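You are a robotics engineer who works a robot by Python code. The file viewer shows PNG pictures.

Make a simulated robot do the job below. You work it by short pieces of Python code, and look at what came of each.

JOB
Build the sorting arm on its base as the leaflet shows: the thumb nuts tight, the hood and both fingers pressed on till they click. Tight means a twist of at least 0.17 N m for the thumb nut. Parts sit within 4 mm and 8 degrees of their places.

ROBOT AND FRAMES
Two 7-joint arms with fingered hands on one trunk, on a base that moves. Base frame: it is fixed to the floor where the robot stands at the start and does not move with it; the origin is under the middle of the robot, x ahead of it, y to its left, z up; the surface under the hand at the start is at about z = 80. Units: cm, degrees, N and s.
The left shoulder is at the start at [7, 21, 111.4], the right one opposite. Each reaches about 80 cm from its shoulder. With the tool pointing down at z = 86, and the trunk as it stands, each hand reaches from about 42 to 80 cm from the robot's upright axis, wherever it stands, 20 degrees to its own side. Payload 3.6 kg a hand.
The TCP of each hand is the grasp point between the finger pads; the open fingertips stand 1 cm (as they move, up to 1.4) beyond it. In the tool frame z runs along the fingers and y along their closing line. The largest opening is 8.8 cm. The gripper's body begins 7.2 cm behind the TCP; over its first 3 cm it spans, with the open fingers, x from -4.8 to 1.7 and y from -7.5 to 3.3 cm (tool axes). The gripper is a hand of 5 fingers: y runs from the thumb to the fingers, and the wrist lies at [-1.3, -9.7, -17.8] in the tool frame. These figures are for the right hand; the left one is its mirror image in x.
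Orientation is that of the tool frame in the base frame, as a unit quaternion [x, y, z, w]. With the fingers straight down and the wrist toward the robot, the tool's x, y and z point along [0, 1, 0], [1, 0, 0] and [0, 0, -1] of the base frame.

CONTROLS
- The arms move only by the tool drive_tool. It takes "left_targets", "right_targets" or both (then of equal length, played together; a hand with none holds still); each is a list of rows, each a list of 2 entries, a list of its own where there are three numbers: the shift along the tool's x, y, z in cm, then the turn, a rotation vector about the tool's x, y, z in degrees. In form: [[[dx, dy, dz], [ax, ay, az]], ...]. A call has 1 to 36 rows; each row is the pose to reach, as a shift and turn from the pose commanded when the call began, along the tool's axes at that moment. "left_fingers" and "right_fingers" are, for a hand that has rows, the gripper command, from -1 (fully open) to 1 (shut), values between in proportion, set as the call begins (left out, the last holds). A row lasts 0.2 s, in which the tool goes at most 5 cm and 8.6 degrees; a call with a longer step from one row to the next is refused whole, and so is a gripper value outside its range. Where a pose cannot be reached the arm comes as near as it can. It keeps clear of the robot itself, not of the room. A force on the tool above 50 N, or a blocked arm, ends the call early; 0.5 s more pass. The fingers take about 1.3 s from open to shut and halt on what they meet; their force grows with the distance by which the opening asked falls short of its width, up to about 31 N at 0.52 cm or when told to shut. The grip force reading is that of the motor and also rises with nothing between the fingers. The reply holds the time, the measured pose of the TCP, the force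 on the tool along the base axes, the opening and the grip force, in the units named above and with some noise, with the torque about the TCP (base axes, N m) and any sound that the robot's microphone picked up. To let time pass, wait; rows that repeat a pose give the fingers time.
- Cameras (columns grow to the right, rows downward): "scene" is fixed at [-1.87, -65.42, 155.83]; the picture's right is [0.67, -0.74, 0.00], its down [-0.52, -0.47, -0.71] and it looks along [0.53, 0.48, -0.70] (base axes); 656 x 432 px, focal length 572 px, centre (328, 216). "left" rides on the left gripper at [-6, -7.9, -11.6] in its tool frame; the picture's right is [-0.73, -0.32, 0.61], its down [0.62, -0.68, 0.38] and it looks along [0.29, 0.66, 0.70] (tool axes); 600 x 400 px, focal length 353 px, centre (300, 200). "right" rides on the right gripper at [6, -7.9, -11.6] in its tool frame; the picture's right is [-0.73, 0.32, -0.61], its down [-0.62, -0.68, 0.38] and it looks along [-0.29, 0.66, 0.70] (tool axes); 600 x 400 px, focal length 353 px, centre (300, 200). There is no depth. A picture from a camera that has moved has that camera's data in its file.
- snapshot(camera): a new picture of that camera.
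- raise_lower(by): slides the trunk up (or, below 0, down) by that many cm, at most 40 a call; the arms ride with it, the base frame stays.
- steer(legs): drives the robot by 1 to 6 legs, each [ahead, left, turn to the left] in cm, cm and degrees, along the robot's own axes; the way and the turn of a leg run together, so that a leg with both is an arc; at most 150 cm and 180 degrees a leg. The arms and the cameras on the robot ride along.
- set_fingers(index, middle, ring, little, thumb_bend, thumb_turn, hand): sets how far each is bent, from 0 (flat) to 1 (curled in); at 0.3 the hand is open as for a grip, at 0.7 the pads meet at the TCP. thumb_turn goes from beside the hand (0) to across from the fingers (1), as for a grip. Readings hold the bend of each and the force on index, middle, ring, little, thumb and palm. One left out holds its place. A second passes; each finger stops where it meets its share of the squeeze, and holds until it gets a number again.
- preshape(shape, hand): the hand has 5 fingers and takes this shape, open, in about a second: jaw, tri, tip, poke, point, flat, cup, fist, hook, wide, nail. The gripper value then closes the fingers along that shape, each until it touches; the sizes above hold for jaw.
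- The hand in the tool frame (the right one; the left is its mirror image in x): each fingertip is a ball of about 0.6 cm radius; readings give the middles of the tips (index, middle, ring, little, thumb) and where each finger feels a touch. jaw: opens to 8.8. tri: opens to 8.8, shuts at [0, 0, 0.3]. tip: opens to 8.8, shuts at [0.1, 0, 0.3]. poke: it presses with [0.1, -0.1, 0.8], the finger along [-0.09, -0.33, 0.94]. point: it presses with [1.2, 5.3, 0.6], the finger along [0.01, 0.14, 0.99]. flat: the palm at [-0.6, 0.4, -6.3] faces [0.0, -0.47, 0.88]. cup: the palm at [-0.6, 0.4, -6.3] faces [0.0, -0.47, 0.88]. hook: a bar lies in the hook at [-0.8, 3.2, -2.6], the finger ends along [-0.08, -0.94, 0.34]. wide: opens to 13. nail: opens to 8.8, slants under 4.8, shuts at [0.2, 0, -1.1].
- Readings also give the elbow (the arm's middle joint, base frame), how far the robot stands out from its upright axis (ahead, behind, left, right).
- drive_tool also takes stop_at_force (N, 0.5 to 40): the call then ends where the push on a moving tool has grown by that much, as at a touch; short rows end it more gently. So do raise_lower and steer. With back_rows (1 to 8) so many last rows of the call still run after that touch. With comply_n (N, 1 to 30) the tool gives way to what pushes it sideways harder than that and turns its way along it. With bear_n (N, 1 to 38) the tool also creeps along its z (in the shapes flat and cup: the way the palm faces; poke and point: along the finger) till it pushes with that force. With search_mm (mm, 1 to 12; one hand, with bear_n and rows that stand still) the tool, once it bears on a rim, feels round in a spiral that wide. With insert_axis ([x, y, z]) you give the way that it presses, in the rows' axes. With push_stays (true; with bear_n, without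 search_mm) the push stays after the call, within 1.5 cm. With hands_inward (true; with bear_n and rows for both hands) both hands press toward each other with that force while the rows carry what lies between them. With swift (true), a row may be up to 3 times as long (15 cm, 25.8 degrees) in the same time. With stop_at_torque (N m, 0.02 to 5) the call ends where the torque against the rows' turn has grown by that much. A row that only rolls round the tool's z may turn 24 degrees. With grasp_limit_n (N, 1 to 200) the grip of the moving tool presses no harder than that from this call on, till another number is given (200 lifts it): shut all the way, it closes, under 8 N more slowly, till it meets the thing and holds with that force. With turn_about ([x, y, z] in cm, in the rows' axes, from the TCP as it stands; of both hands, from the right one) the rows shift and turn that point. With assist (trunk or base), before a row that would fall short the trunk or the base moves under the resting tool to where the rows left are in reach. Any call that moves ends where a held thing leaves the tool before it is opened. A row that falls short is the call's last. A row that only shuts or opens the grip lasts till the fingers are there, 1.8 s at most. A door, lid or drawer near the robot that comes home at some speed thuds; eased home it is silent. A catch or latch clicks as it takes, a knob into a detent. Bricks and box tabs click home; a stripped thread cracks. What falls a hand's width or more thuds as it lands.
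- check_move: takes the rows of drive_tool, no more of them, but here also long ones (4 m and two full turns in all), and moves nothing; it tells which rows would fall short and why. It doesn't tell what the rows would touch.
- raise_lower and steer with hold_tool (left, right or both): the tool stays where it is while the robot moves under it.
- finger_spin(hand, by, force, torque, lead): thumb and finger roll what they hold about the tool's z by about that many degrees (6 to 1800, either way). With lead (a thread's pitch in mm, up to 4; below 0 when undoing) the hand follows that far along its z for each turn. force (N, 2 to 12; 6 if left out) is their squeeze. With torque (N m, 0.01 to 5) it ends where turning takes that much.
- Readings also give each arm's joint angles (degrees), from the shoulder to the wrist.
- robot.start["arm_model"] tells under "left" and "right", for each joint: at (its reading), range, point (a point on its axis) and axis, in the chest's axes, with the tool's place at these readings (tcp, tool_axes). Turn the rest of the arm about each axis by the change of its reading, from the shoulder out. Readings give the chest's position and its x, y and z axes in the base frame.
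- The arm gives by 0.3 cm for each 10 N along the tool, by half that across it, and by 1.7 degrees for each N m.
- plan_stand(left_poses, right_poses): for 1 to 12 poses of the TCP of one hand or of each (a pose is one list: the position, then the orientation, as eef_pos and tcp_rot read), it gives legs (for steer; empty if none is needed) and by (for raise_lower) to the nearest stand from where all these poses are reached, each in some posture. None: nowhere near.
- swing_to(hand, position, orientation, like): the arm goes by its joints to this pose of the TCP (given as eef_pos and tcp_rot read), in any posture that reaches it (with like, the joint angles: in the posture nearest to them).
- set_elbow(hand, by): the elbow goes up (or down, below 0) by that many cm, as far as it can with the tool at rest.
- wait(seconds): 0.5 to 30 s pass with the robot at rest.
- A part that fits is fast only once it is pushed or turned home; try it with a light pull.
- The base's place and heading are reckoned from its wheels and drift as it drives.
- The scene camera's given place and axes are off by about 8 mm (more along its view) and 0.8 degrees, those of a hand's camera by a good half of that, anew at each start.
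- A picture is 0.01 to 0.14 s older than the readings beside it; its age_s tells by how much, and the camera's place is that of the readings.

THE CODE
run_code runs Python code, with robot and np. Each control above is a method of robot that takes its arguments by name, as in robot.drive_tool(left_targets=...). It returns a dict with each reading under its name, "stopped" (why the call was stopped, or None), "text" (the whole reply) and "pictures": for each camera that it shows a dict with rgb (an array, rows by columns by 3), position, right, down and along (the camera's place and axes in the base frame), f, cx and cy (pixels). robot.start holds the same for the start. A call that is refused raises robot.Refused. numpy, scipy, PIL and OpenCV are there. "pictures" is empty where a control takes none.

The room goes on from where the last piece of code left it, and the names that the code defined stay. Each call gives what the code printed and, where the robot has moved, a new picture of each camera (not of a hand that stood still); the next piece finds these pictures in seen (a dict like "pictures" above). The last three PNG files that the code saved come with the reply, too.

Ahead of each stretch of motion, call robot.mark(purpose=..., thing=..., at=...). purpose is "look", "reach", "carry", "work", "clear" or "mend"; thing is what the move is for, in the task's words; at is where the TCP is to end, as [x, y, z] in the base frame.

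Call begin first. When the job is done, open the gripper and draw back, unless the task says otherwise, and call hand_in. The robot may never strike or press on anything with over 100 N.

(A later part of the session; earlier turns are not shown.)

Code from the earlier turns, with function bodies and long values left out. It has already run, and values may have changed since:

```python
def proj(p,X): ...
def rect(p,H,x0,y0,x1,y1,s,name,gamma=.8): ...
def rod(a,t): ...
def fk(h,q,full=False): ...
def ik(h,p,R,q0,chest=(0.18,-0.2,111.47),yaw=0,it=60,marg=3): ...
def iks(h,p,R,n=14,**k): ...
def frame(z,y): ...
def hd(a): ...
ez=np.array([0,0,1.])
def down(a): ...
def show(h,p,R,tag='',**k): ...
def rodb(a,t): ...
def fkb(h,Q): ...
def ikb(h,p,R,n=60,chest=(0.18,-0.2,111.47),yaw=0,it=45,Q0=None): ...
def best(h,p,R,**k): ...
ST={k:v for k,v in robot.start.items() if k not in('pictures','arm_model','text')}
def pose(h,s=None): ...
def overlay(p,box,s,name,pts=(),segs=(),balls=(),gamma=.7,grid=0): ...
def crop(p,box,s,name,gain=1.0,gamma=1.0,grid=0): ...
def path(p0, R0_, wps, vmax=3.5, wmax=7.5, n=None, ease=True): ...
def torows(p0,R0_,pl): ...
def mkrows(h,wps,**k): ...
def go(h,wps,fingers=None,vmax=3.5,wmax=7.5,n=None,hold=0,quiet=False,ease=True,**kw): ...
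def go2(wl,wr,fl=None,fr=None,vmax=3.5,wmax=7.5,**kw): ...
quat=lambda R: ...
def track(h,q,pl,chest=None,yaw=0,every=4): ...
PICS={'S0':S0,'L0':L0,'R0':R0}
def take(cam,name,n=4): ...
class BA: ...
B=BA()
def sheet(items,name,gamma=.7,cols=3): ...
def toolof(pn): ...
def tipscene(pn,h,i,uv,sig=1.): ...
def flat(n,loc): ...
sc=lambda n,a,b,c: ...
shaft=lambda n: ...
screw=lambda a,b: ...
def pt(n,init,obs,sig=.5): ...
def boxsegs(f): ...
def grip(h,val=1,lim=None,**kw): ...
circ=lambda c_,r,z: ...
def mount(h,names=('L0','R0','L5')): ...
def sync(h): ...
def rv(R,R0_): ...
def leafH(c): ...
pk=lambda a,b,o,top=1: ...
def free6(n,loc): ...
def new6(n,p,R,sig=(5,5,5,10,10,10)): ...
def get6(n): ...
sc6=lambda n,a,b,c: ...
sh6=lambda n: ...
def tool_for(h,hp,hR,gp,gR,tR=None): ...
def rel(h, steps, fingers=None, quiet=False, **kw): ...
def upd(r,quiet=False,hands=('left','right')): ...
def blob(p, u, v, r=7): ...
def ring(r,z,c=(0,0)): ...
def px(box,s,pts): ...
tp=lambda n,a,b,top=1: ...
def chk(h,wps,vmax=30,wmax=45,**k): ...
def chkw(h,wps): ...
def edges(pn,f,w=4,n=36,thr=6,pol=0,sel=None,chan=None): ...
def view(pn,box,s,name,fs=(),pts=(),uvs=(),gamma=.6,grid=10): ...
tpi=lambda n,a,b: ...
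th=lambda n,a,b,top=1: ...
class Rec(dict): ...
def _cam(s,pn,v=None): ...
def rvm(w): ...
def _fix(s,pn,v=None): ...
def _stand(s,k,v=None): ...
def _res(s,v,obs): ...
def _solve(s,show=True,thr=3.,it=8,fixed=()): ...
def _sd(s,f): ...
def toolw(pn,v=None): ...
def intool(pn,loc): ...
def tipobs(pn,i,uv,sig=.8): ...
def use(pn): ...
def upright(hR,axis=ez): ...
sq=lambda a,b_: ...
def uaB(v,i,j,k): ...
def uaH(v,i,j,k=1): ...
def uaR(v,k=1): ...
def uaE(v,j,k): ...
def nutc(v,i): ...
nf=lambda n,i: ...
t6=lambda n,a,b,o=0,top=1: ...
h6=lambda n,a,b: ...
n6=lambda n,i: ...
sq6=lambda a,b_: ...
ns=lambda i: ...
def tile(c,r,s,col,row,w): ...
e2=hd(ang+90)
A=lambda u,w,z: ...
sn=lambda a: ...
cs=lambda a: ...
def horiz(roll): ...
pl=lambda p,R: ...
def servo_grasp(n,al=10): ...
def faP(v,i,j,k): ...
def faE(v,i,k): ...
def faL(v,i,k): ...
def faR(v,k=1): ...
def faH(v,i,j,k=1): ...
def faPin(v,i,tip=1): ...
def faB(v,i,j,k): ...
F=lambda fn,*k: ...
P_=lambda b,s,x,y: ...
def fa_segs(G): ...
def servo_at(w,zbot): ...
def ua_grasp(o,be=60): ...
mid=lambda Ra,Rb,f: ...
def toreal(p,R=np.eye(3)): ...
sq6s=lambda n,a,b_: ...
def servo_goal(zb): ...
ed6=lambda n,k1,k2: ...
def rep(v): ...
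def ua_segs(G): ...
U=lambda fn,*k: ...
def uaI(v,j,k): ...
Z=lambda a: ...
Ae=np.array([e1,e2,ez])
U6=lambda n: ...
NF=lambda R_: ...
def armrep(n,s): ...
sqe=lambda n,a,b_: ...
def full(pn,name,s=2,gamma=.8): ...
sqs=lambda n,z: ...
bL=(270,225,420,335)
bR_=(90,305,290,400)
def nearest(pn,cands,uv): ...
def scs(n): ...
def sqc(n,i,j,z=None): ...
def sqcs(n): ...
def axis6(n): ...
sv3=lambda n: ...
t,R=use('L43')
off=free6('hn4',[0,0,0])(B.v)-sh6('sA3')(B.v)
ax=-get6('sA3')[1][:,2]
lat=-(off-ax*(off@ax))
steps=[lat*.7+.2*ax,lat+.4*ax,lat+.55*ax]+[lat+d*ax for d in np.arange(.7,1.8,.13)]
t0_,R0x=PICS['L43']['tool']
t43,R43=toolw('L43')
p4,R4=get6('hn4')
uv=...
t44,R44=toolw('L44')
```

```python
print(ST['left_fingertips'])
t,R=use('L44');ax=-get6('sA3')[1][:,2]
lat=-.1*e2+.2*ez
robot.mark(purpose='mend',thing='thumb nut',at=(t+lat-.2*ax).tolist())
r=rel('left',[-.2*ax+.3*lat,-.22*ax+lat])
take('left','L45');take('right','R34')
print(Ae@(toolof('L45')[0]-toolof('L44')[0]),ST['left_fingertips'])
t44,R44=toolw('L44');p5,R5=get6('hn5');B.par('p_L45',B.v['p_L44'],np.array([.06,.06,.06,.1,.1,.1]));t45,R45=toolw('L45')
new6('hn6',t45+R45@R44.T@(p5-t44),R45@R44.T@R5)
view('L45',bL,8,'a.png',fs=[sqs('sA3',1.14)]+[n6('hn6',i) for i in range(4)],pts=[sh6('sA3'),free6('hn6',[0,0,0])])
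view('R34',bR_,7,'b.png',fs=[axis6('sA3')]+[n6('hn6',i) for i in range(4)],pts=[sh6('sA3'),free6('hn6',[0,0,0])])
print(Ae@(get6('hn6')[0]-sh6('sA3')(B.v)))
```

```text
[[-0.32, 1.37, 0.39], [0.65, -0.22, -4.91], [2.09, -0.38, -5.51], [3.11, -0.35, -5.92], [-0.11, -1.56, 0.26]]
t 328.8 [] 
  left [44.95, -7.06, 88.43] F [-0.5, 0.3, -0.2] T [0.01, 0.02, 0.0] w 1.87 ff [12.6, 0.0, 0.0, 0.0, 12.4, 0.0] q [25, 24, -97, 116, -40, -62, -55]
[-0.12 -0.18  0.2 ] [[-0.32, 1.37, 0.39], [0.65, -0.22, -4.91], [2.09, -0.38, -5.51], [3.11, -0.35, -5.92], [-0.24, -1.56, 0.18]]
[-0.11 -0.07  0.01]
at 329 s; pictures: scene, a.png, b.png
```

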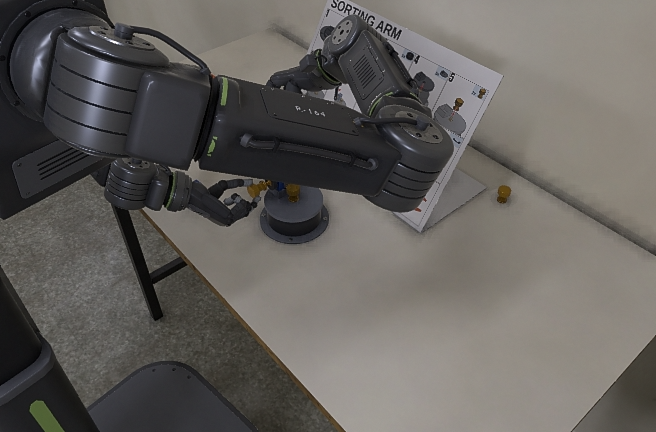

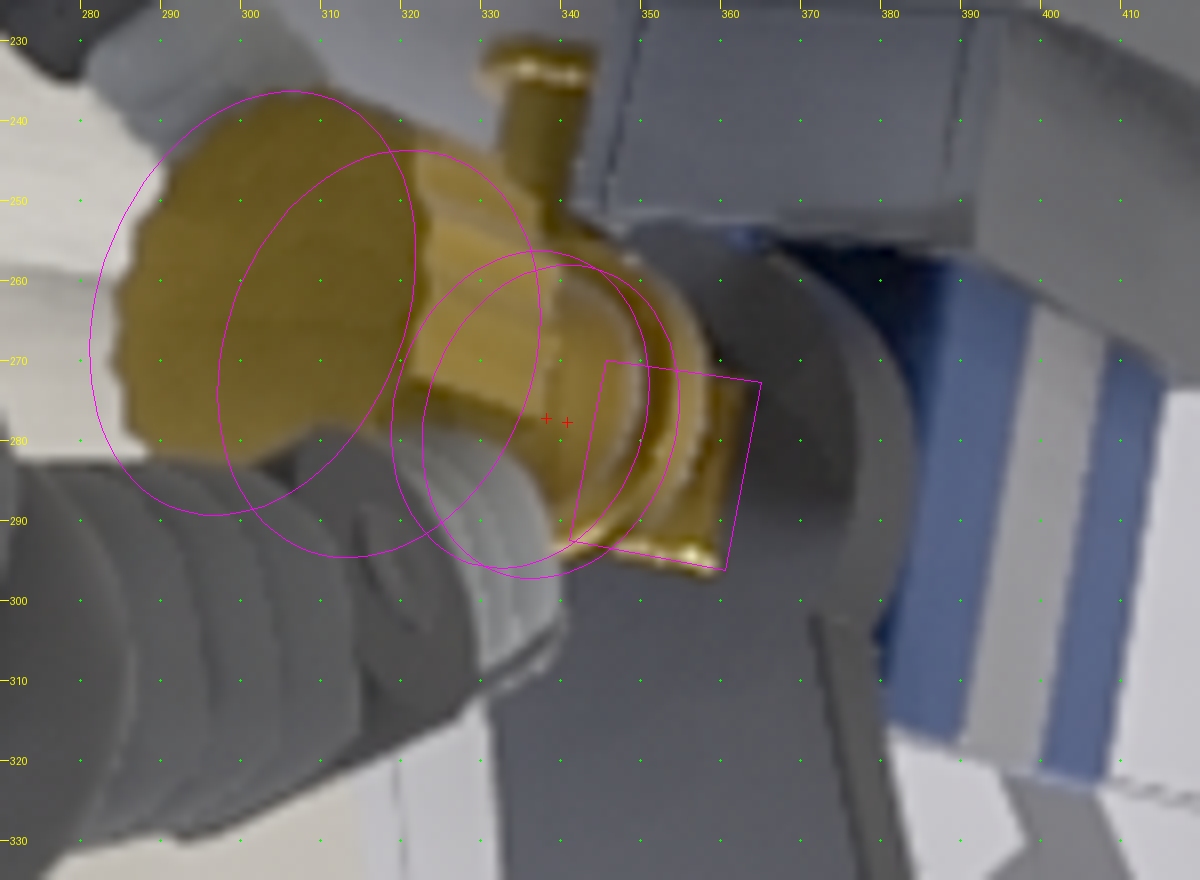

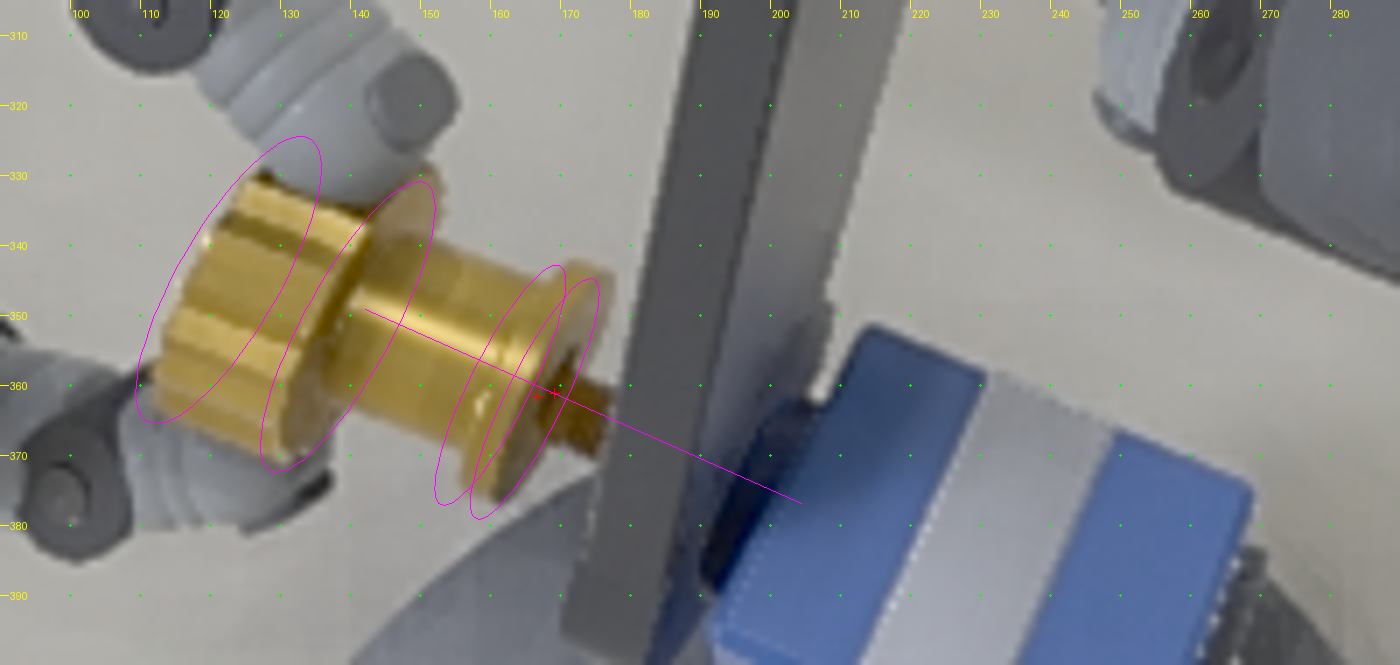

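```python
new6('sA5',*get6('sA3'),sig=(.05,.05,.05,.5,.5,.5))
B.add('L45',n6('hn6',0),px(bL,8,[(295,92),(215,115),(145,200),(115,290),(112,360),(128,440),(428,280),(412,370),(418,180),(360,108)]),.9,'hn6')
B.add('L45',n6('hn6',2),px(bL,8,[(712,380),(695,315),(650,265),(692,470),(640,525),(575,558)]),.5,'hn6')
B.add('L45',n6('hn6',3),px(bL,8,[(674,385),(655,305),(655,460),(600,525)]),.6,'hn6')
for q in [(745,378),(718,577)]:
    uv=P_(bL,8,*q);B.add('L45',nearest('L45',sqcs('sA5'),uv),uv,.5,'sq')
uv=P_(bL,8,1105,788);B.add('L45',nearest('L45',scs('sA5'),uv),uv,.7,'sc')
B.add('R34',n6('hn6',2),px(bR_,7,[(613,285),(603,340),(548,450),(500,502),(492,480),(512,400),(548,330),(598,270)]),.5,'hn6')
B.add('R34',n6('hn6',1),px(bR_,7,[(443,195),(428,163),(285,462),(283,425),(312,335)]),.9,'hn6')
B.add('R34',n6('hn6',0),px(bR_,7,[(155,375),(175,300),(228,208)]),.9,'hn6')
B.add('R34',axis6('sA5'),px(bR_,7,[(590,420)]),.35,'axis')
for q in [(868,319),(1260,487),(706,630)]:
    uv=P_(bR_,7,*q);B.add('R34',nearest('R34',scs('sA5'),uv),uv,.7,'sc')
B.solve(show=['hn6','sA5','p_L45','p_R34'])
print(B.est(lambda v:Ae@(free6('hn6',[0,0,0])(v)-sh6('sA5')(v))))
print(Ae@-get6('hn6')[1][:,2],Ae@-get6('sA5')[1][:,2])
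t45,R45=toolw('L45');print(R45.T@(get6('hn6')[0]-t45))
view('L45',bL,8,'a.png',fs=sv3('sA5')+[sqs('sA5',1.14)]+[n6('hn6',i) for i in range(4)],pts=[sh6('sA5'),free6('hn6',[0,0,0])])
view('R34',bR_,7,'b.png',fs=sv3('sA5')+[axis6('sA5')]+[n6('hn6',i) for i in range(4)],pts=[sh6('sA5'),free6('hn6',[0,0,0])])
for k in ['L39','L40','L41','L42','L43','L44','L45']: print(k,PICS[k]['st']['time'],PICS[k]['st']['left_fingertips'][0],PICS[k]['st']['left_fingertips'][4],[v for kk,v in PICS[k]['st'].items() if 'bend' in kk and 'left' in kk])
```

```text
nearest 2 2.1
  nearest 0 1.2
  nearest 0 2.0
  nearest 1 1.1
  nearest 0 1.2
  nearest 3 1.4
hn6 [47.61 -6.96 88.24 -1.89  2.16  1.16] +- [0.04 0.05 0.04 8.51 1.05 0.56]
sA5 [53.23 -8.   87.3  -0.11  0.16  0.02] +- [0.04 0.04 0.04 0.45 0.35 0.3 ]
p_L45 [-0.01 -0.02  0.01  0.   -0.04 -0.01] +- [0.05 0.05 0.04 0.1  0.09 0.09]
p_R34 [ 0.01  0.02 -0.02  0.02  0.01 -0.  ] +- [0.05 0.05 0.05 0.09 0.09 0.1 ]
rms 0.73 [('S3', 'ua', [2.2, -1.5]), ('R0', 'ua', [3.3, -2.2]), ('S9', 'f', [-2.4, -1.3]), ('L36', 'ts', [2.4, 1.1]), ('R25', 'ua', [1.0, -2.3]), ('L40', 'hU', [3.5, 0.3]), ('L40', 'hU', [3.1, 1.0])]
(array([-0.08,  0.17, -0.14]), array([0.03, 0.02, 0.03]))
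[ 1.    0.03 -0.03] [ 1.   -0.02 -0.  ]
[-0.52 -0.11  2.49]
L39 313.8 [-0.4, 1.47, 0.32] [0.13, -1.6, 0.13] [[0.63, 0.98, 0.99, 1.0, 0.61, 1.0]]
L40 319.6 [0.09, 1.45, 0.31] [0.0, -1.53, 0.2] [[0.62, 1.0, 1.0, 1.0, 0.61, 1.0]]
L41 321.0 [0.09, 1.45, 0.31] [0.0, -1.6, 0.16] [[0.62, 1.0, 1.0, 1.0, 0.61, 1.0]]
L42 323.8 [0.09, 1.45, 0.31] [-0.14, -1.63, 0.22] [[0.62, 1.0, 1.0, 1.0, 0.6, 1.0]]
L43 325.6 [-0.51, 1.23, 0.33] [0.16, -1.58, 0.24] [[0.63, 1.0, 1.0, 1.0, 0.61, 1.0]]
L44 327.8 [-0.32, 1.37, 0.39] [-0.11, -1.56, 0.26] [[0.63, 1.0, 1.0, 1.0, 0.6, 1.0]]
L45 328.8 [-0.32, 1.37, 0.39] [-0.24, -1.56, 0.18] [[0.63, 1.0, 1.0, 1.0, 0.61, 0.99]]
at 329 s; pictures: a.png, b.png
```

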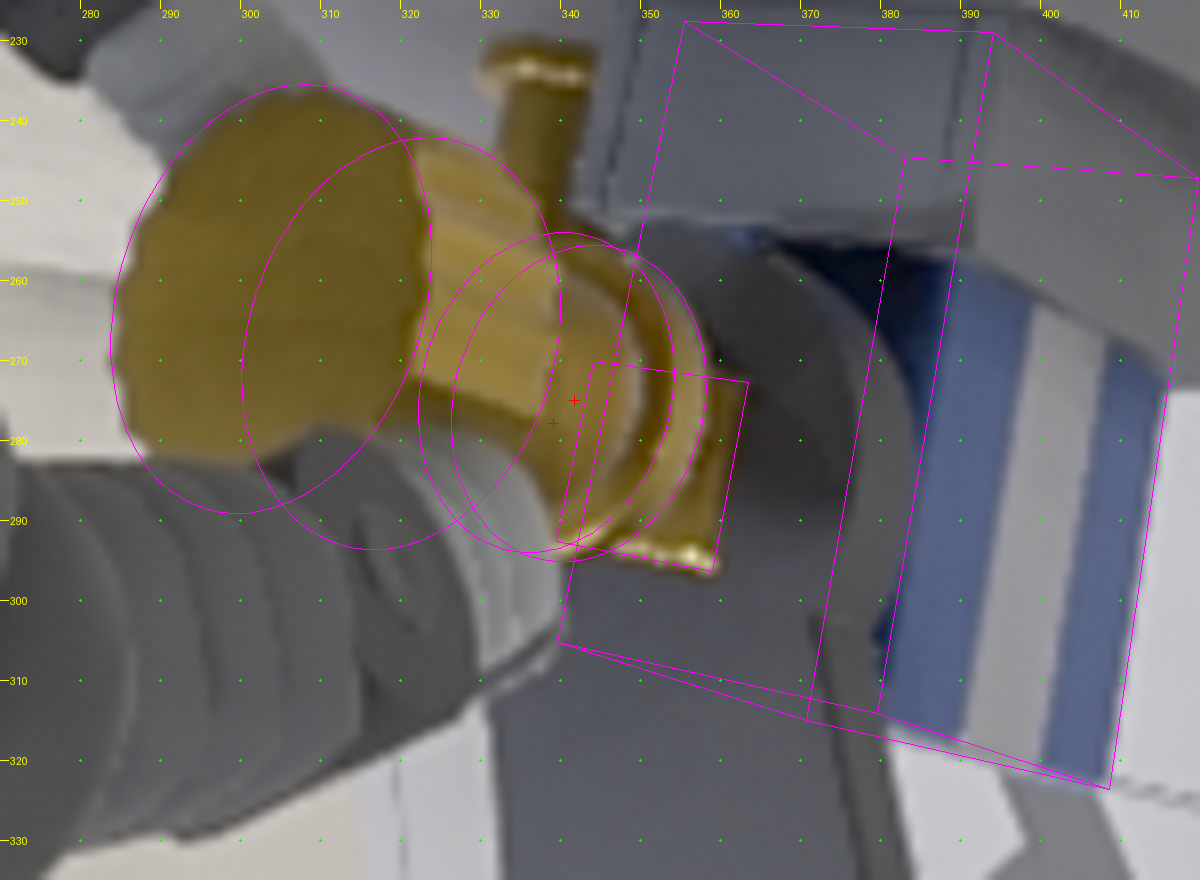

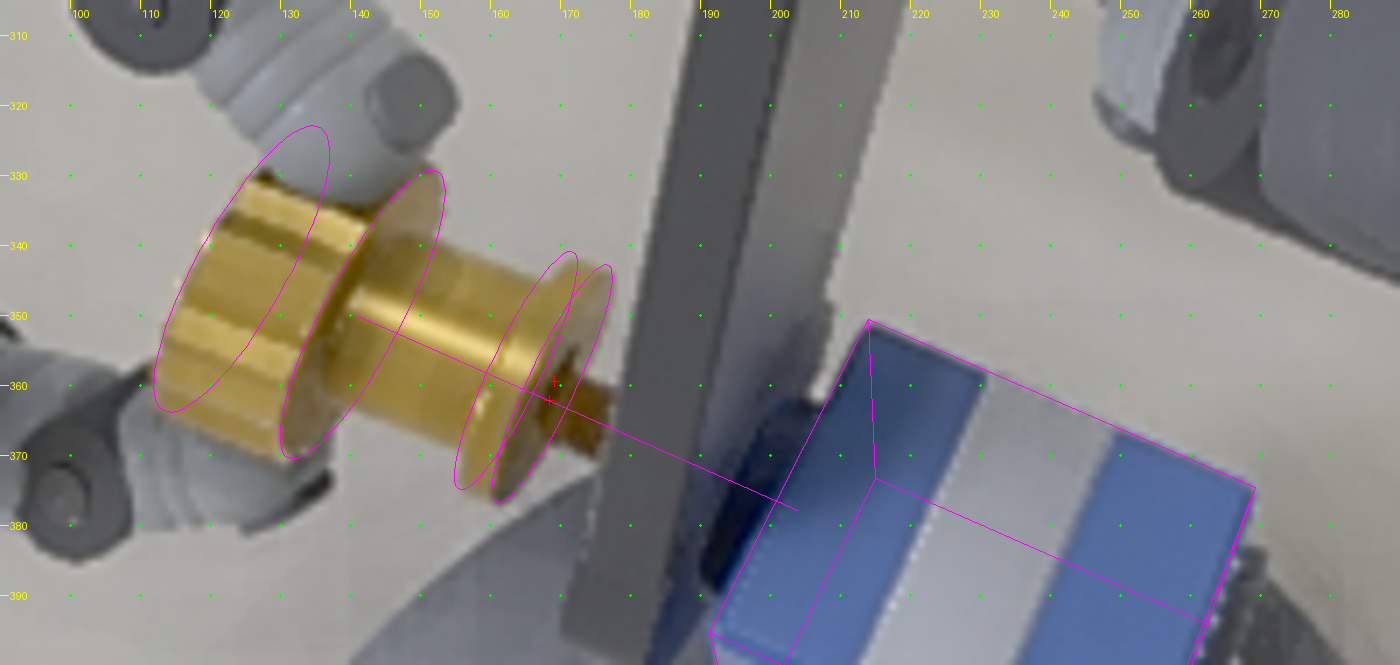

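```python
t,R=use('L45')
lat=-.06*e2+.05*ez
robot.mark(purpose='mend',thing='thumb nut',at=(t+lat-.15*ax).tolist())
r=rel('left',[-.15*ax,-.15*ax+lat,-.15*ax+lat],fingers=1,grasp_limit_n=9)
def nutlook(Ln,Rn,hn,Lp,hp,sv_,bL=bL,bR_=bR_):
    take('left',Ln);take('right',Rn)
    print(Ae@(toolof(Ln)[0]-toolof(Lp)[0]),ST['left_fingertips'][0],ST['left_fingertips'][4])
    ta,Ra=toolw(Lp);p5,R5=get6(hp);B.par('p_'+Ln,B.v['p_'+Lp],np.array([.06,.06,.06,.1,.1,.1]));tb,Rb=toolw(Ln)
    new6(hn,tb+Rb@Ra.T@(p5-ta),Rb@Ra.T@R5)
    print('pred',Ae@(get6(hn)[0]-sh6(sv_)(B.v)))
    view(Ln,bL,8,'a.png',fs=[sqs(sv_,1.14)]+[n6(hn,i) for i in range(4)],pts=[sh6(sv_),free6(hn,[0,0,0])])
    view(Rn,bR_,7,'b.png',fs=[axis6(sv_)]+[n6(hn,i) for i in range(4)],pts=[sh6(sv_),free6(hn,[0,0,0])])
B.par('p_R35',B.v['p_R34'],np.array([.06,.06,.06,.1,.1,.1]))
nutlook('L46','R35','hn7','L45','hn6','sA5')
```

```text
t 329.6 [] 
  left [44.75, -7.2, 88.36] F [-0.6, -0.2, -1.4] T [0.01, 0.03, -0.02] w 1.87 ff [8.7, 0.1, 0.0, 0.0, 8.7, 0.0] q [24, 24, -97, 116, -40, -63, -55]
[-0.25 -0.06 -0.05] [0.02, 1.45, 0.34] [-0.24, -1.56, 0.18]
pred [-0.33  0.11 -0.19]
at 330 s; pictures: scene, a.png, b.png
```

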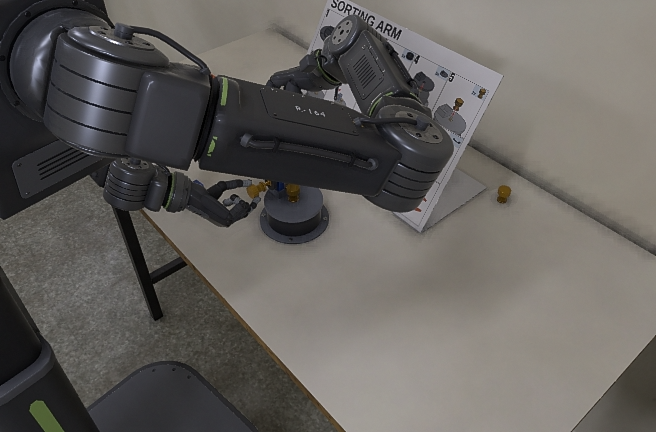

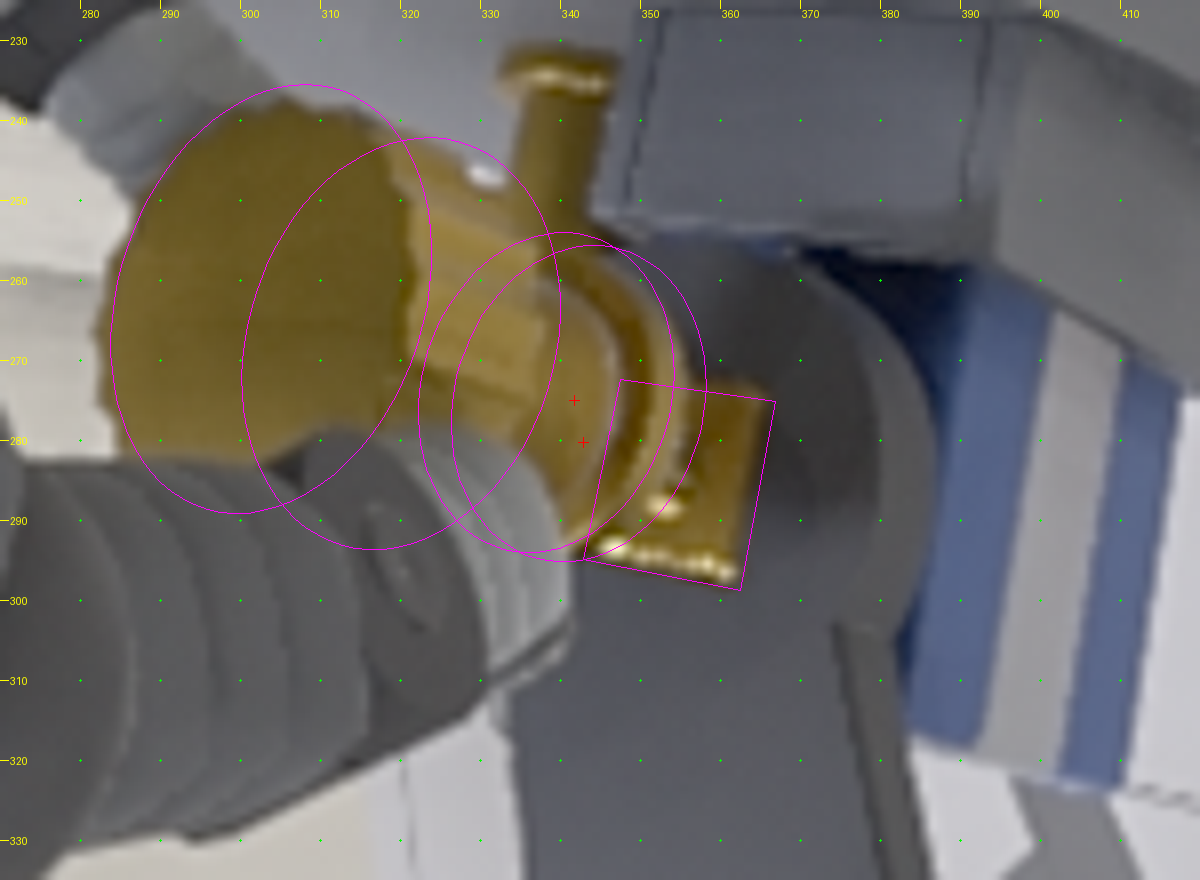

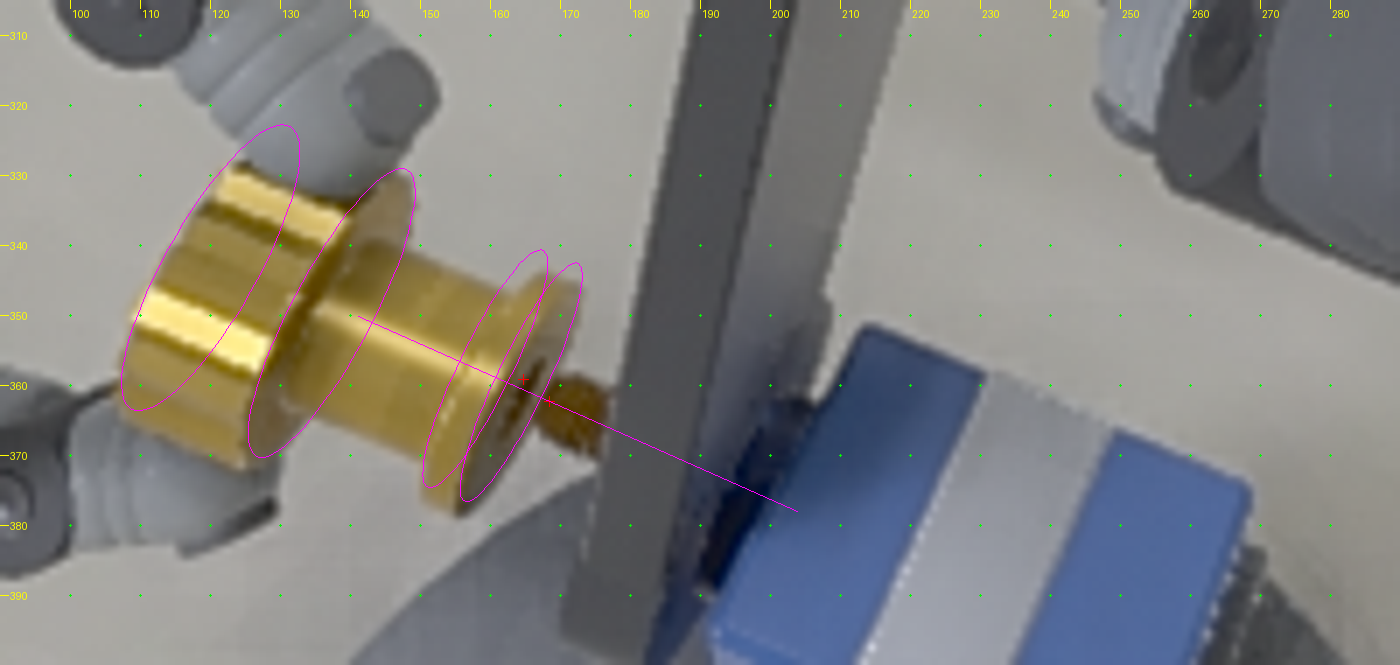

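```python
t,R=use('L46')
lat=.03*ez
robot.mark(purpose='carry',thing='thumb nut',at=(t+1.0*ax).tolist())
r=rel('left',[lat+d*ax for d in np.arange(.15,1.4,.13)],stop_at_force=3)
B.par('p_R36',B.v['p_R34'],np.array([.06,.06,.06,.1,.1,.1]))
nutlook('L47','R36','hn8','L46','hn7','sA5')
```

```text
t 331.4 ["stopped in row 6 (left hand): the force on the tool changed by as much as was asked; the commanded pose now lies on the row's line, as far along as the tool got"] 
  left [45.0, -7.19, 88.53] F [-1.9, 0.6, 0.6] T [0.02, 0.0, 0.0] w 1.84 ff [8.5, 0.0, 0.1, 0.0, 8.3, 0.0] q [25, 24, -97, 116, -39, -62, -55]
[ 0.27 -0.02  0.04] [0.02, 1.45, 0.34] [-0.17, -1.66, 0.29]
pred [-0.06  0.09 -0.16]
at 331 s; pictures: scene, a.png, b.png
```

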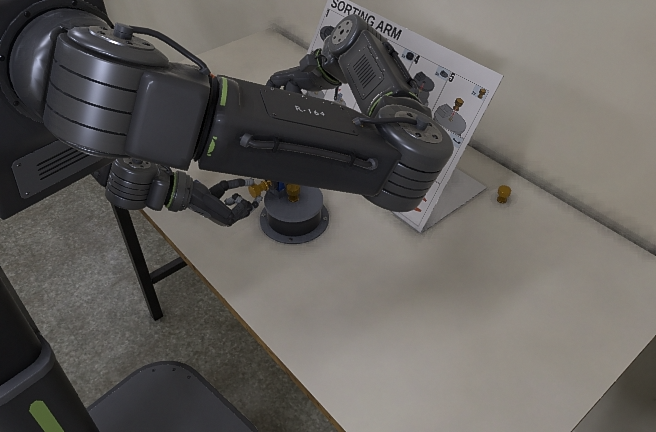

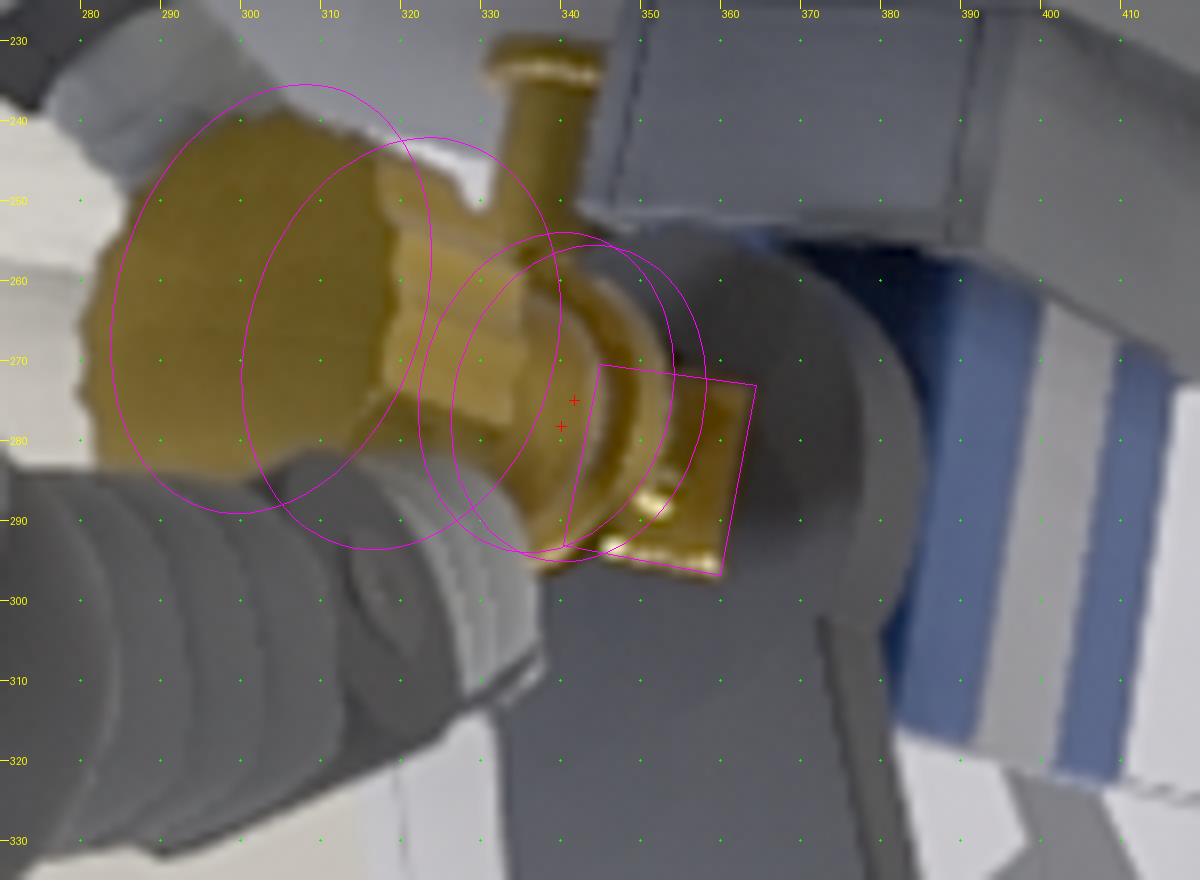

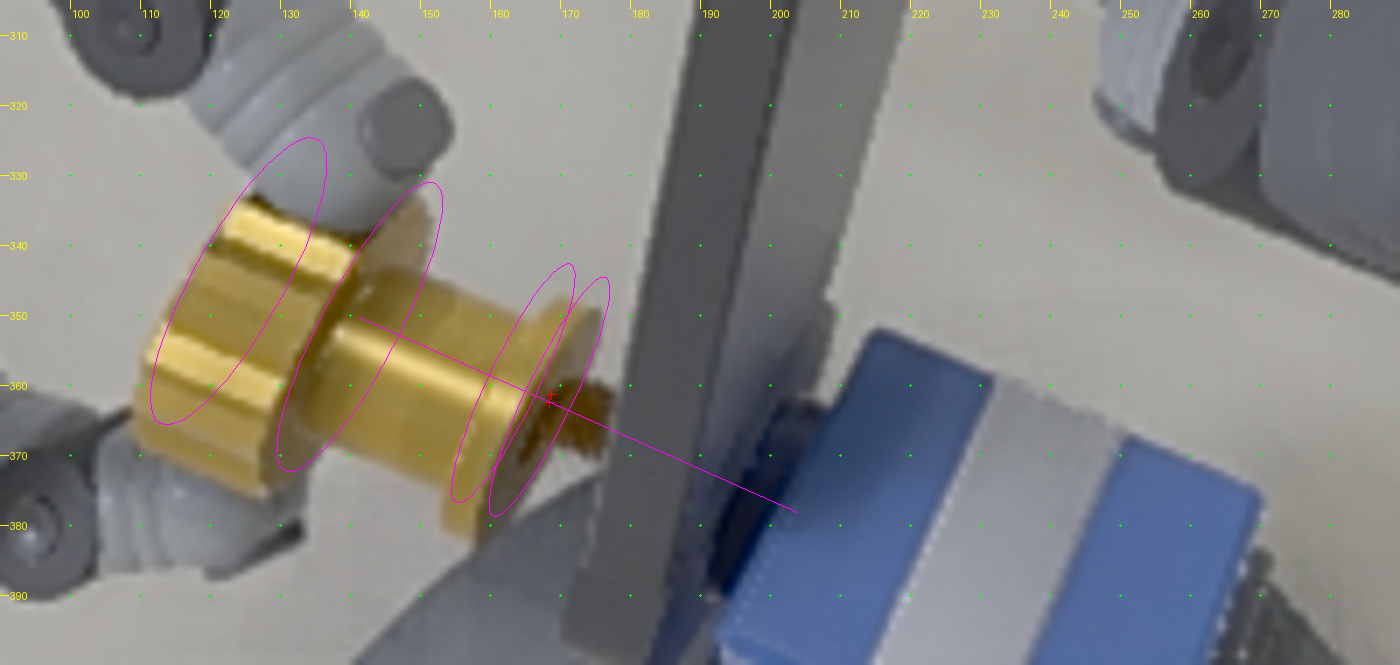

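```python
t,R=use('L47')
lat=.15*e2
robot.mark(purpose='mend',thing='thumb nut',at=(t+lat-.18*ax).tolist())
r=rel('left',[-.18*ax,-.18*ax+lat,-.18*ax+lat,-.18*ax+lat])
def fitnut(Ln,Rn,hn,w=5):
    for it in range(2):
        B.obs=[o for o in B.obs if o[4]!=hn]
        eL=edges(Ln,n6(hn,0),w=w,n=40,thr=5,sel=lambda a:a[0]<296 and 246<a[1]<279,chan=[0,0,1])
        B.add(Ln,n6(hn,0),eL,.9,hn)
        eL2=edges(Ln,n6(hn,2),w=w,n=40,thr=3,sel=lambda a:a[0]>347 and a[1]<271,chan=[1,0,-1])
        if len(eL2):B.add(Ln,n6(hn,2),eL2,.6,hn)
    return
B.par('p_R37',B.v['p_R34'],np.array([.06,.06,.06,.1,.1,.1]))
nutlook('L48','R37','hn9','L47','hn8','sA5')
```

```text
t 332.4 [] 
  left [45.0, -7.04, 88.57] F [0.13, 0.13, -0.4] T [-0.02, -0.01, -0.01] w 1.86 ff [8.4, 0.1, 0.1, 0.0, 8.4, 0.0] q [25, 25, -97, 116, -40, -62, -55]
[-0.15  0.14  0.16] [0.02, 1.45, 0.34] [-0.02, -1.62, 0.18]
pred [-0.21  0.23  0.  ]
at 332 s; pictures: scene, a.png, b.png
```

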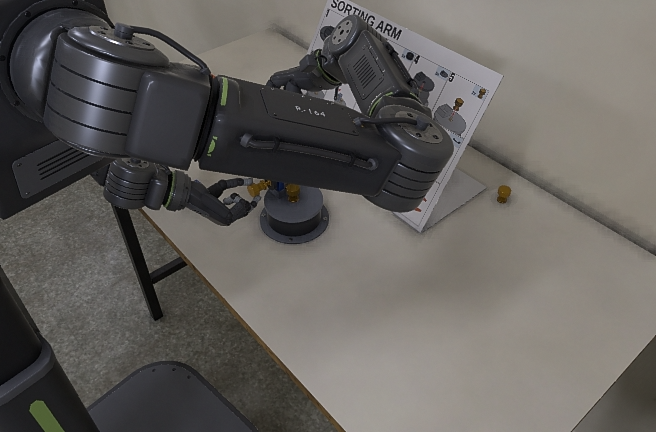

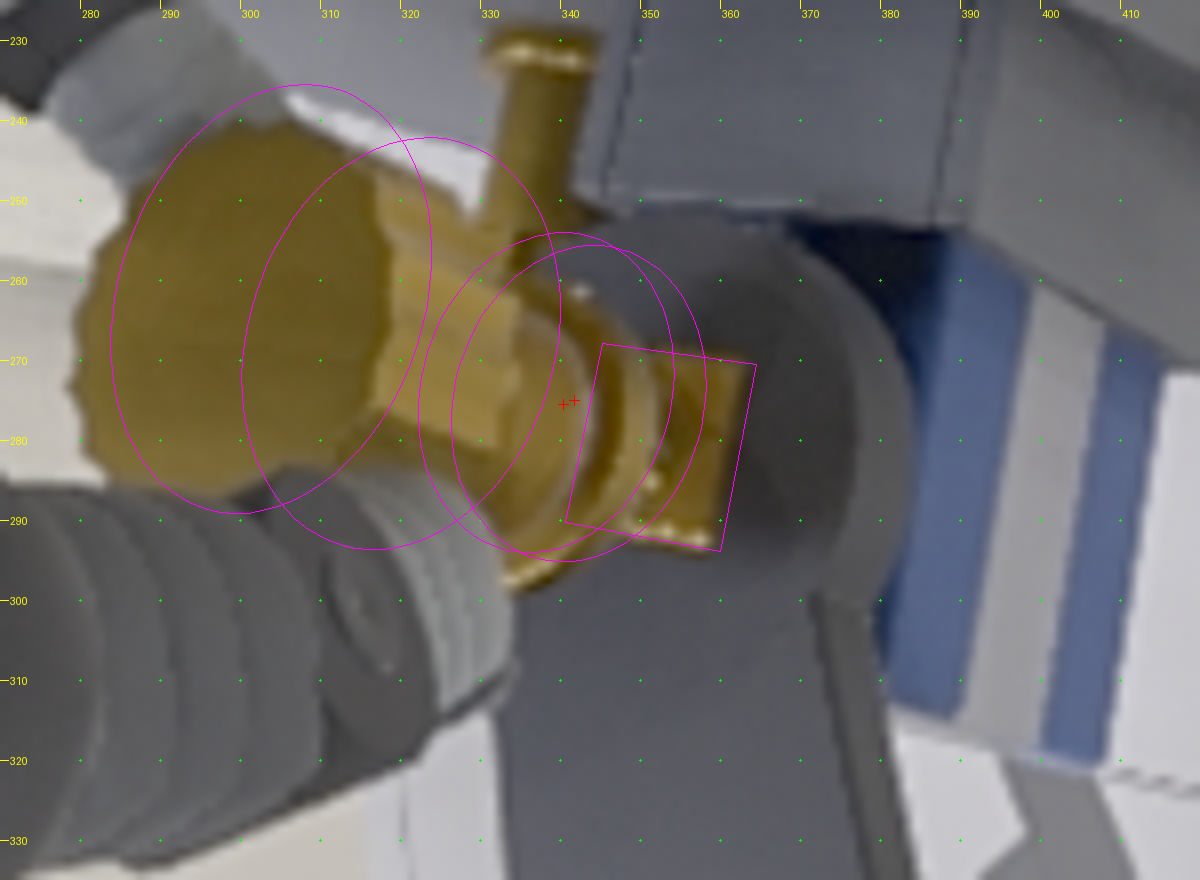

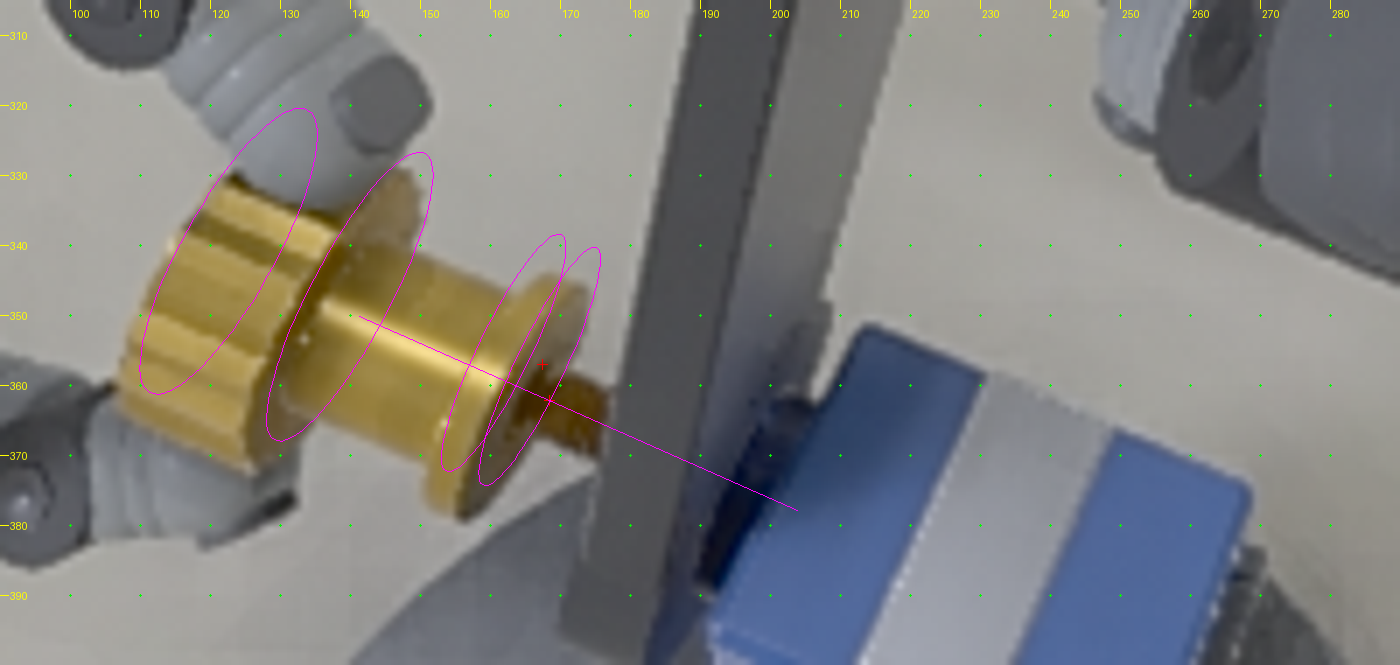

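```python
B.add('L48',n6('hn9',0),px(bL,8,[(265,122),(190,145),(115,225),(75,320),(70,390),(90,465),(392,300),(372,400),(378,200),(330,137)]),.9,'hn9')
B.add('L48',n6('hn9',2),px(bL,8,[(658,420),(645,355),(605,305),(635,505),(580,560),(520,593)]),.5,'hn9')
B.add('L48',n6('hn9',3),px(bL,8,[(623,420),(605,340),(605,495),(550,560)]),.6,'hn9')
for q in [(745,360),(717,557)]:
    uv=P_(bL,8,*q);B.add('L48',nearest('L48',sqcs('sA5'),uv),uv,.5,'sq')
uv=P_(bL,8,1103,768);B.add('L48',nearest('L48',scs('sA5'),uv),uv,.7,'sc')
B.add('R37',n6('hn9',2),px(bR_,7,[(587,300),(575,360),(515,470),(465,522),(456,498),(478,415),(515,345),(572,285)]),.5,'hn9')
B.add('R37',n6('hn9',1),px(bR_,7,[(420,200),(403,168),(250,472),(246,435),(277,340)]),.9,'hn9')
B.add('R37',n6('hn9',0),px(bR_,7,[(118,385),(138,305),(192,212)]),.9,'hn9')
B.add('R37',axis6('sA5'),px(bR_,7,[(585,418)]),.35,'axis')
for q in [(868,319),(1260,487),(706,630)]:
    uv=P_(bR_,7,*q);B.add('R37',nearest('R37',scs('sA5'),uv),uv,.7,'sc')
B.solve(show=['hn9','sA5','p_L48','p_R37'])
print(B.est(lambda v:Ae@(free6('hn9',[0,0,0])(v)-sh6('sA5')(v))))
print(Ae@-get6('hn9')[1][:,2],Ae@-get6('sA5')[1][:,2])
t45,R45=toolw('L48');print(R45.T@(get6('hn9')[0]-t45))
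view('L48',bL,8,'a.png',fs=sv3('sA5')+[sqs('sA5',1.14)]+[n6('hn9',i) for i in range(4)],pts=[sh6('sA5'),free6('hn9',[0,0,0])])
view('R37',bR_,7,'b.png',fs=sv3('sA5')+[axis6('sA5')]+[n6('hn9',i) for i in range(4)],pts=[sh6('sA5'),free6('hn9',[0,0,0])])
```

```text
nearest 2 1.5
  nearest 0 0.8
  nearest 0 1.2
  nearest 1 0.1
  nearest 0 0.7
  nearest 3 0.6
hn9 [47.52 -7.23 88.62  7.74 -2.3  -2.08] +- [0.04 0.04 0.04 8.45 1.12 0.57]
sA5 [53.22 -8.01 87.31 -0.28  0.24  0.02] +- [0.04 0.04 0.04 0.42 0.3  0.24]
p_L48 [ 0.    0.01 -0.01 -0.01 -0.07  0.02] +- [0.05 0.05 0.04 0.1  0.09 0.09]
p_R37 [ 0.01  0.02 -0.03  0.02  0.02 -0.  ] +- [0.04 0.04 0.05 0.09 0.09 0.1 ]
rms 0.73 [('S3', 'ua', [2.2, -1.5]), ('R0', 'ua', [3.3, -2.2]), ('S9', 'f', [-2.4, -1.3]), ('L36', 'ts', [2.4, 1.1]), ('R25', 'ua', [1.0, -2.3]), ('L40', 'hU', [3.5, 0.3]), ('L40', 'hU', [3.1, 1.0])]
(array([-0.13, -0.1 ,  0.23]), array([0.03, 0.02, 0.02]))
[ 1.    0.   -0.01] [ 1.   -0.02 -0.  ]
[-0.08 -0.05  2.58]
at 332 s; pictures: a.png, b.png
```

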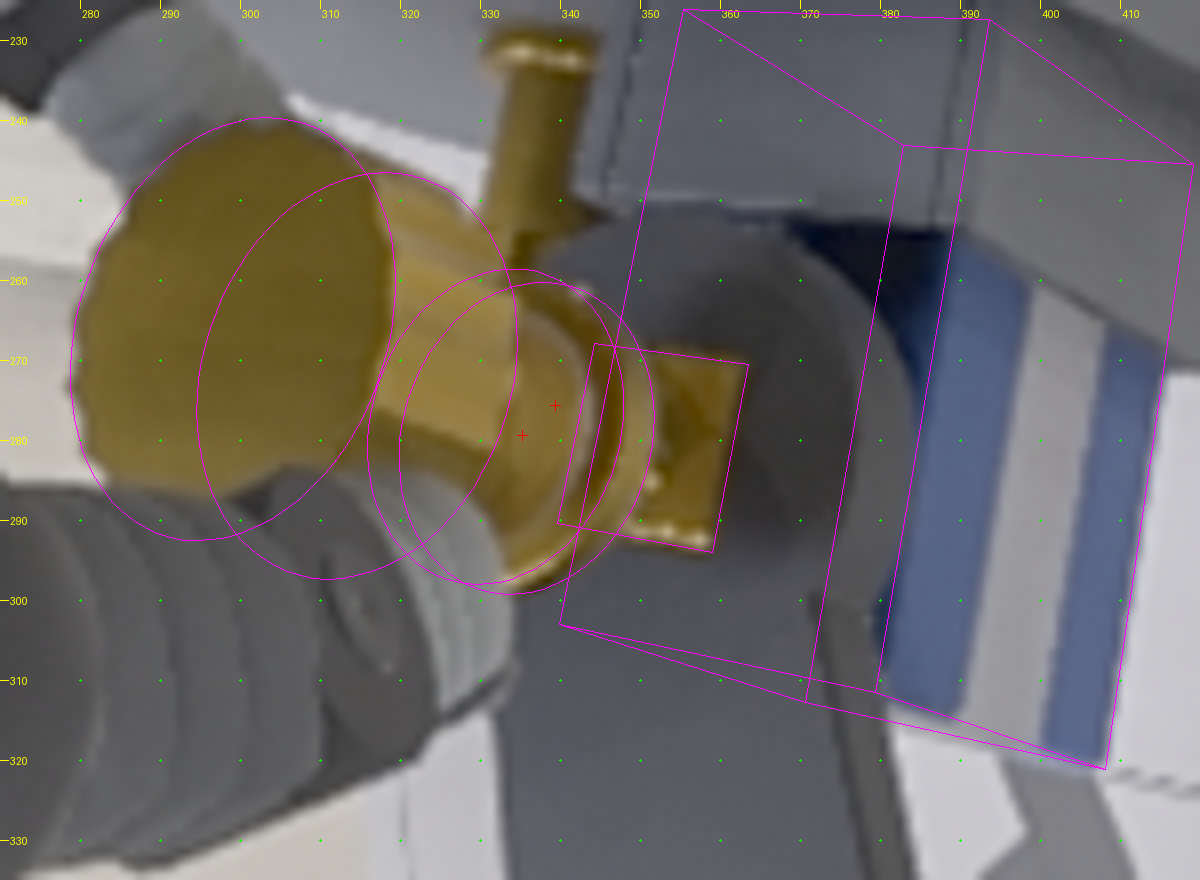

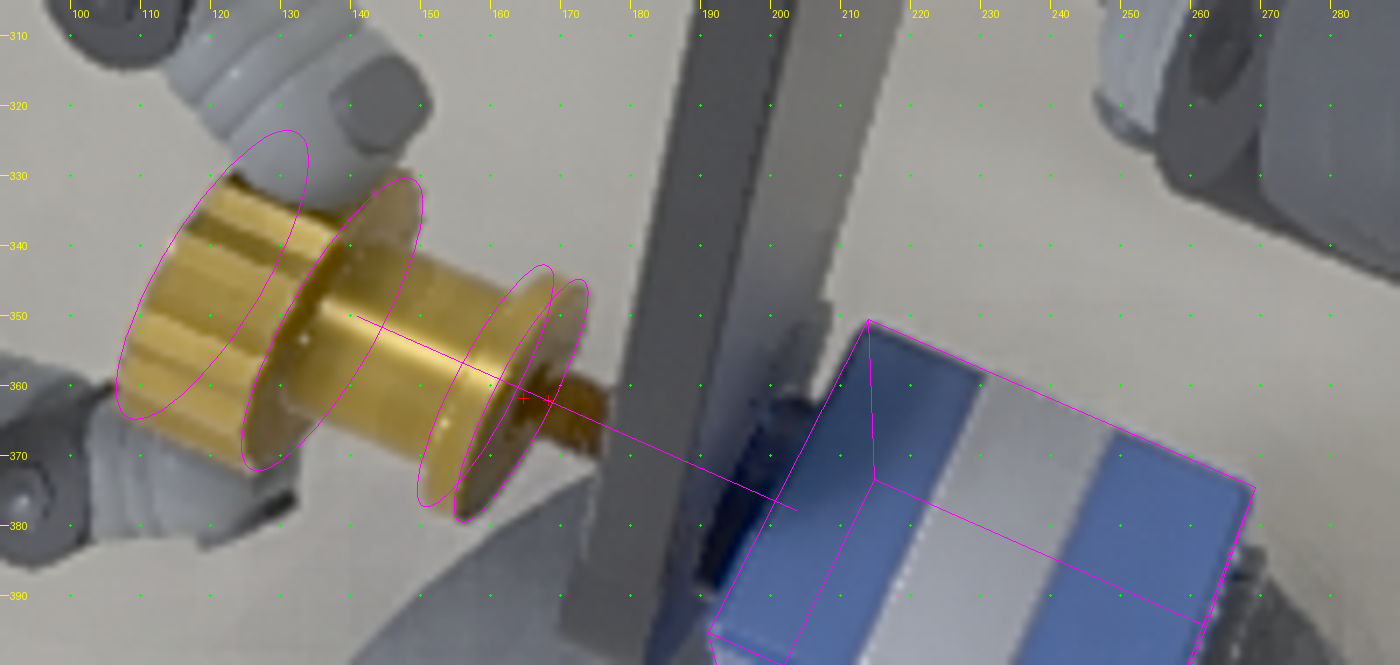

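```python
t,R=use('L48')
lat=.1*e2-.2*ez
robot.mark(purpose='mend',thing='thumb nut',at=(t+lat).tolist())
r=rel('left',[lat,lat])
B.par('p_R38',B.v['p_R37'],np.array([.06,.06,.06,.1,.1,.1]))
nutlook('L49','R38','hn10','L48','hn9','sA5')
```

```text
t 333.1 [] 
  left [45.05, -6.87, 88.26] F [0.3, -0.3, -0.5] T [0.0, 0.0, 0.01] w 1.86 ff [8.5, 0.1, 0.1, 0.0, 8.5, 0.1] q [24, 25, -97, 116, -40, -62, -55]
[ 0.09 -0.11 -0.36] [0.02, 1.45, 0.34] [-0.02, -1.62, 0.18]
pred [-0.04 -0.21 -0.13]
at 333 s; pictures: scene, a.png, b.png
```

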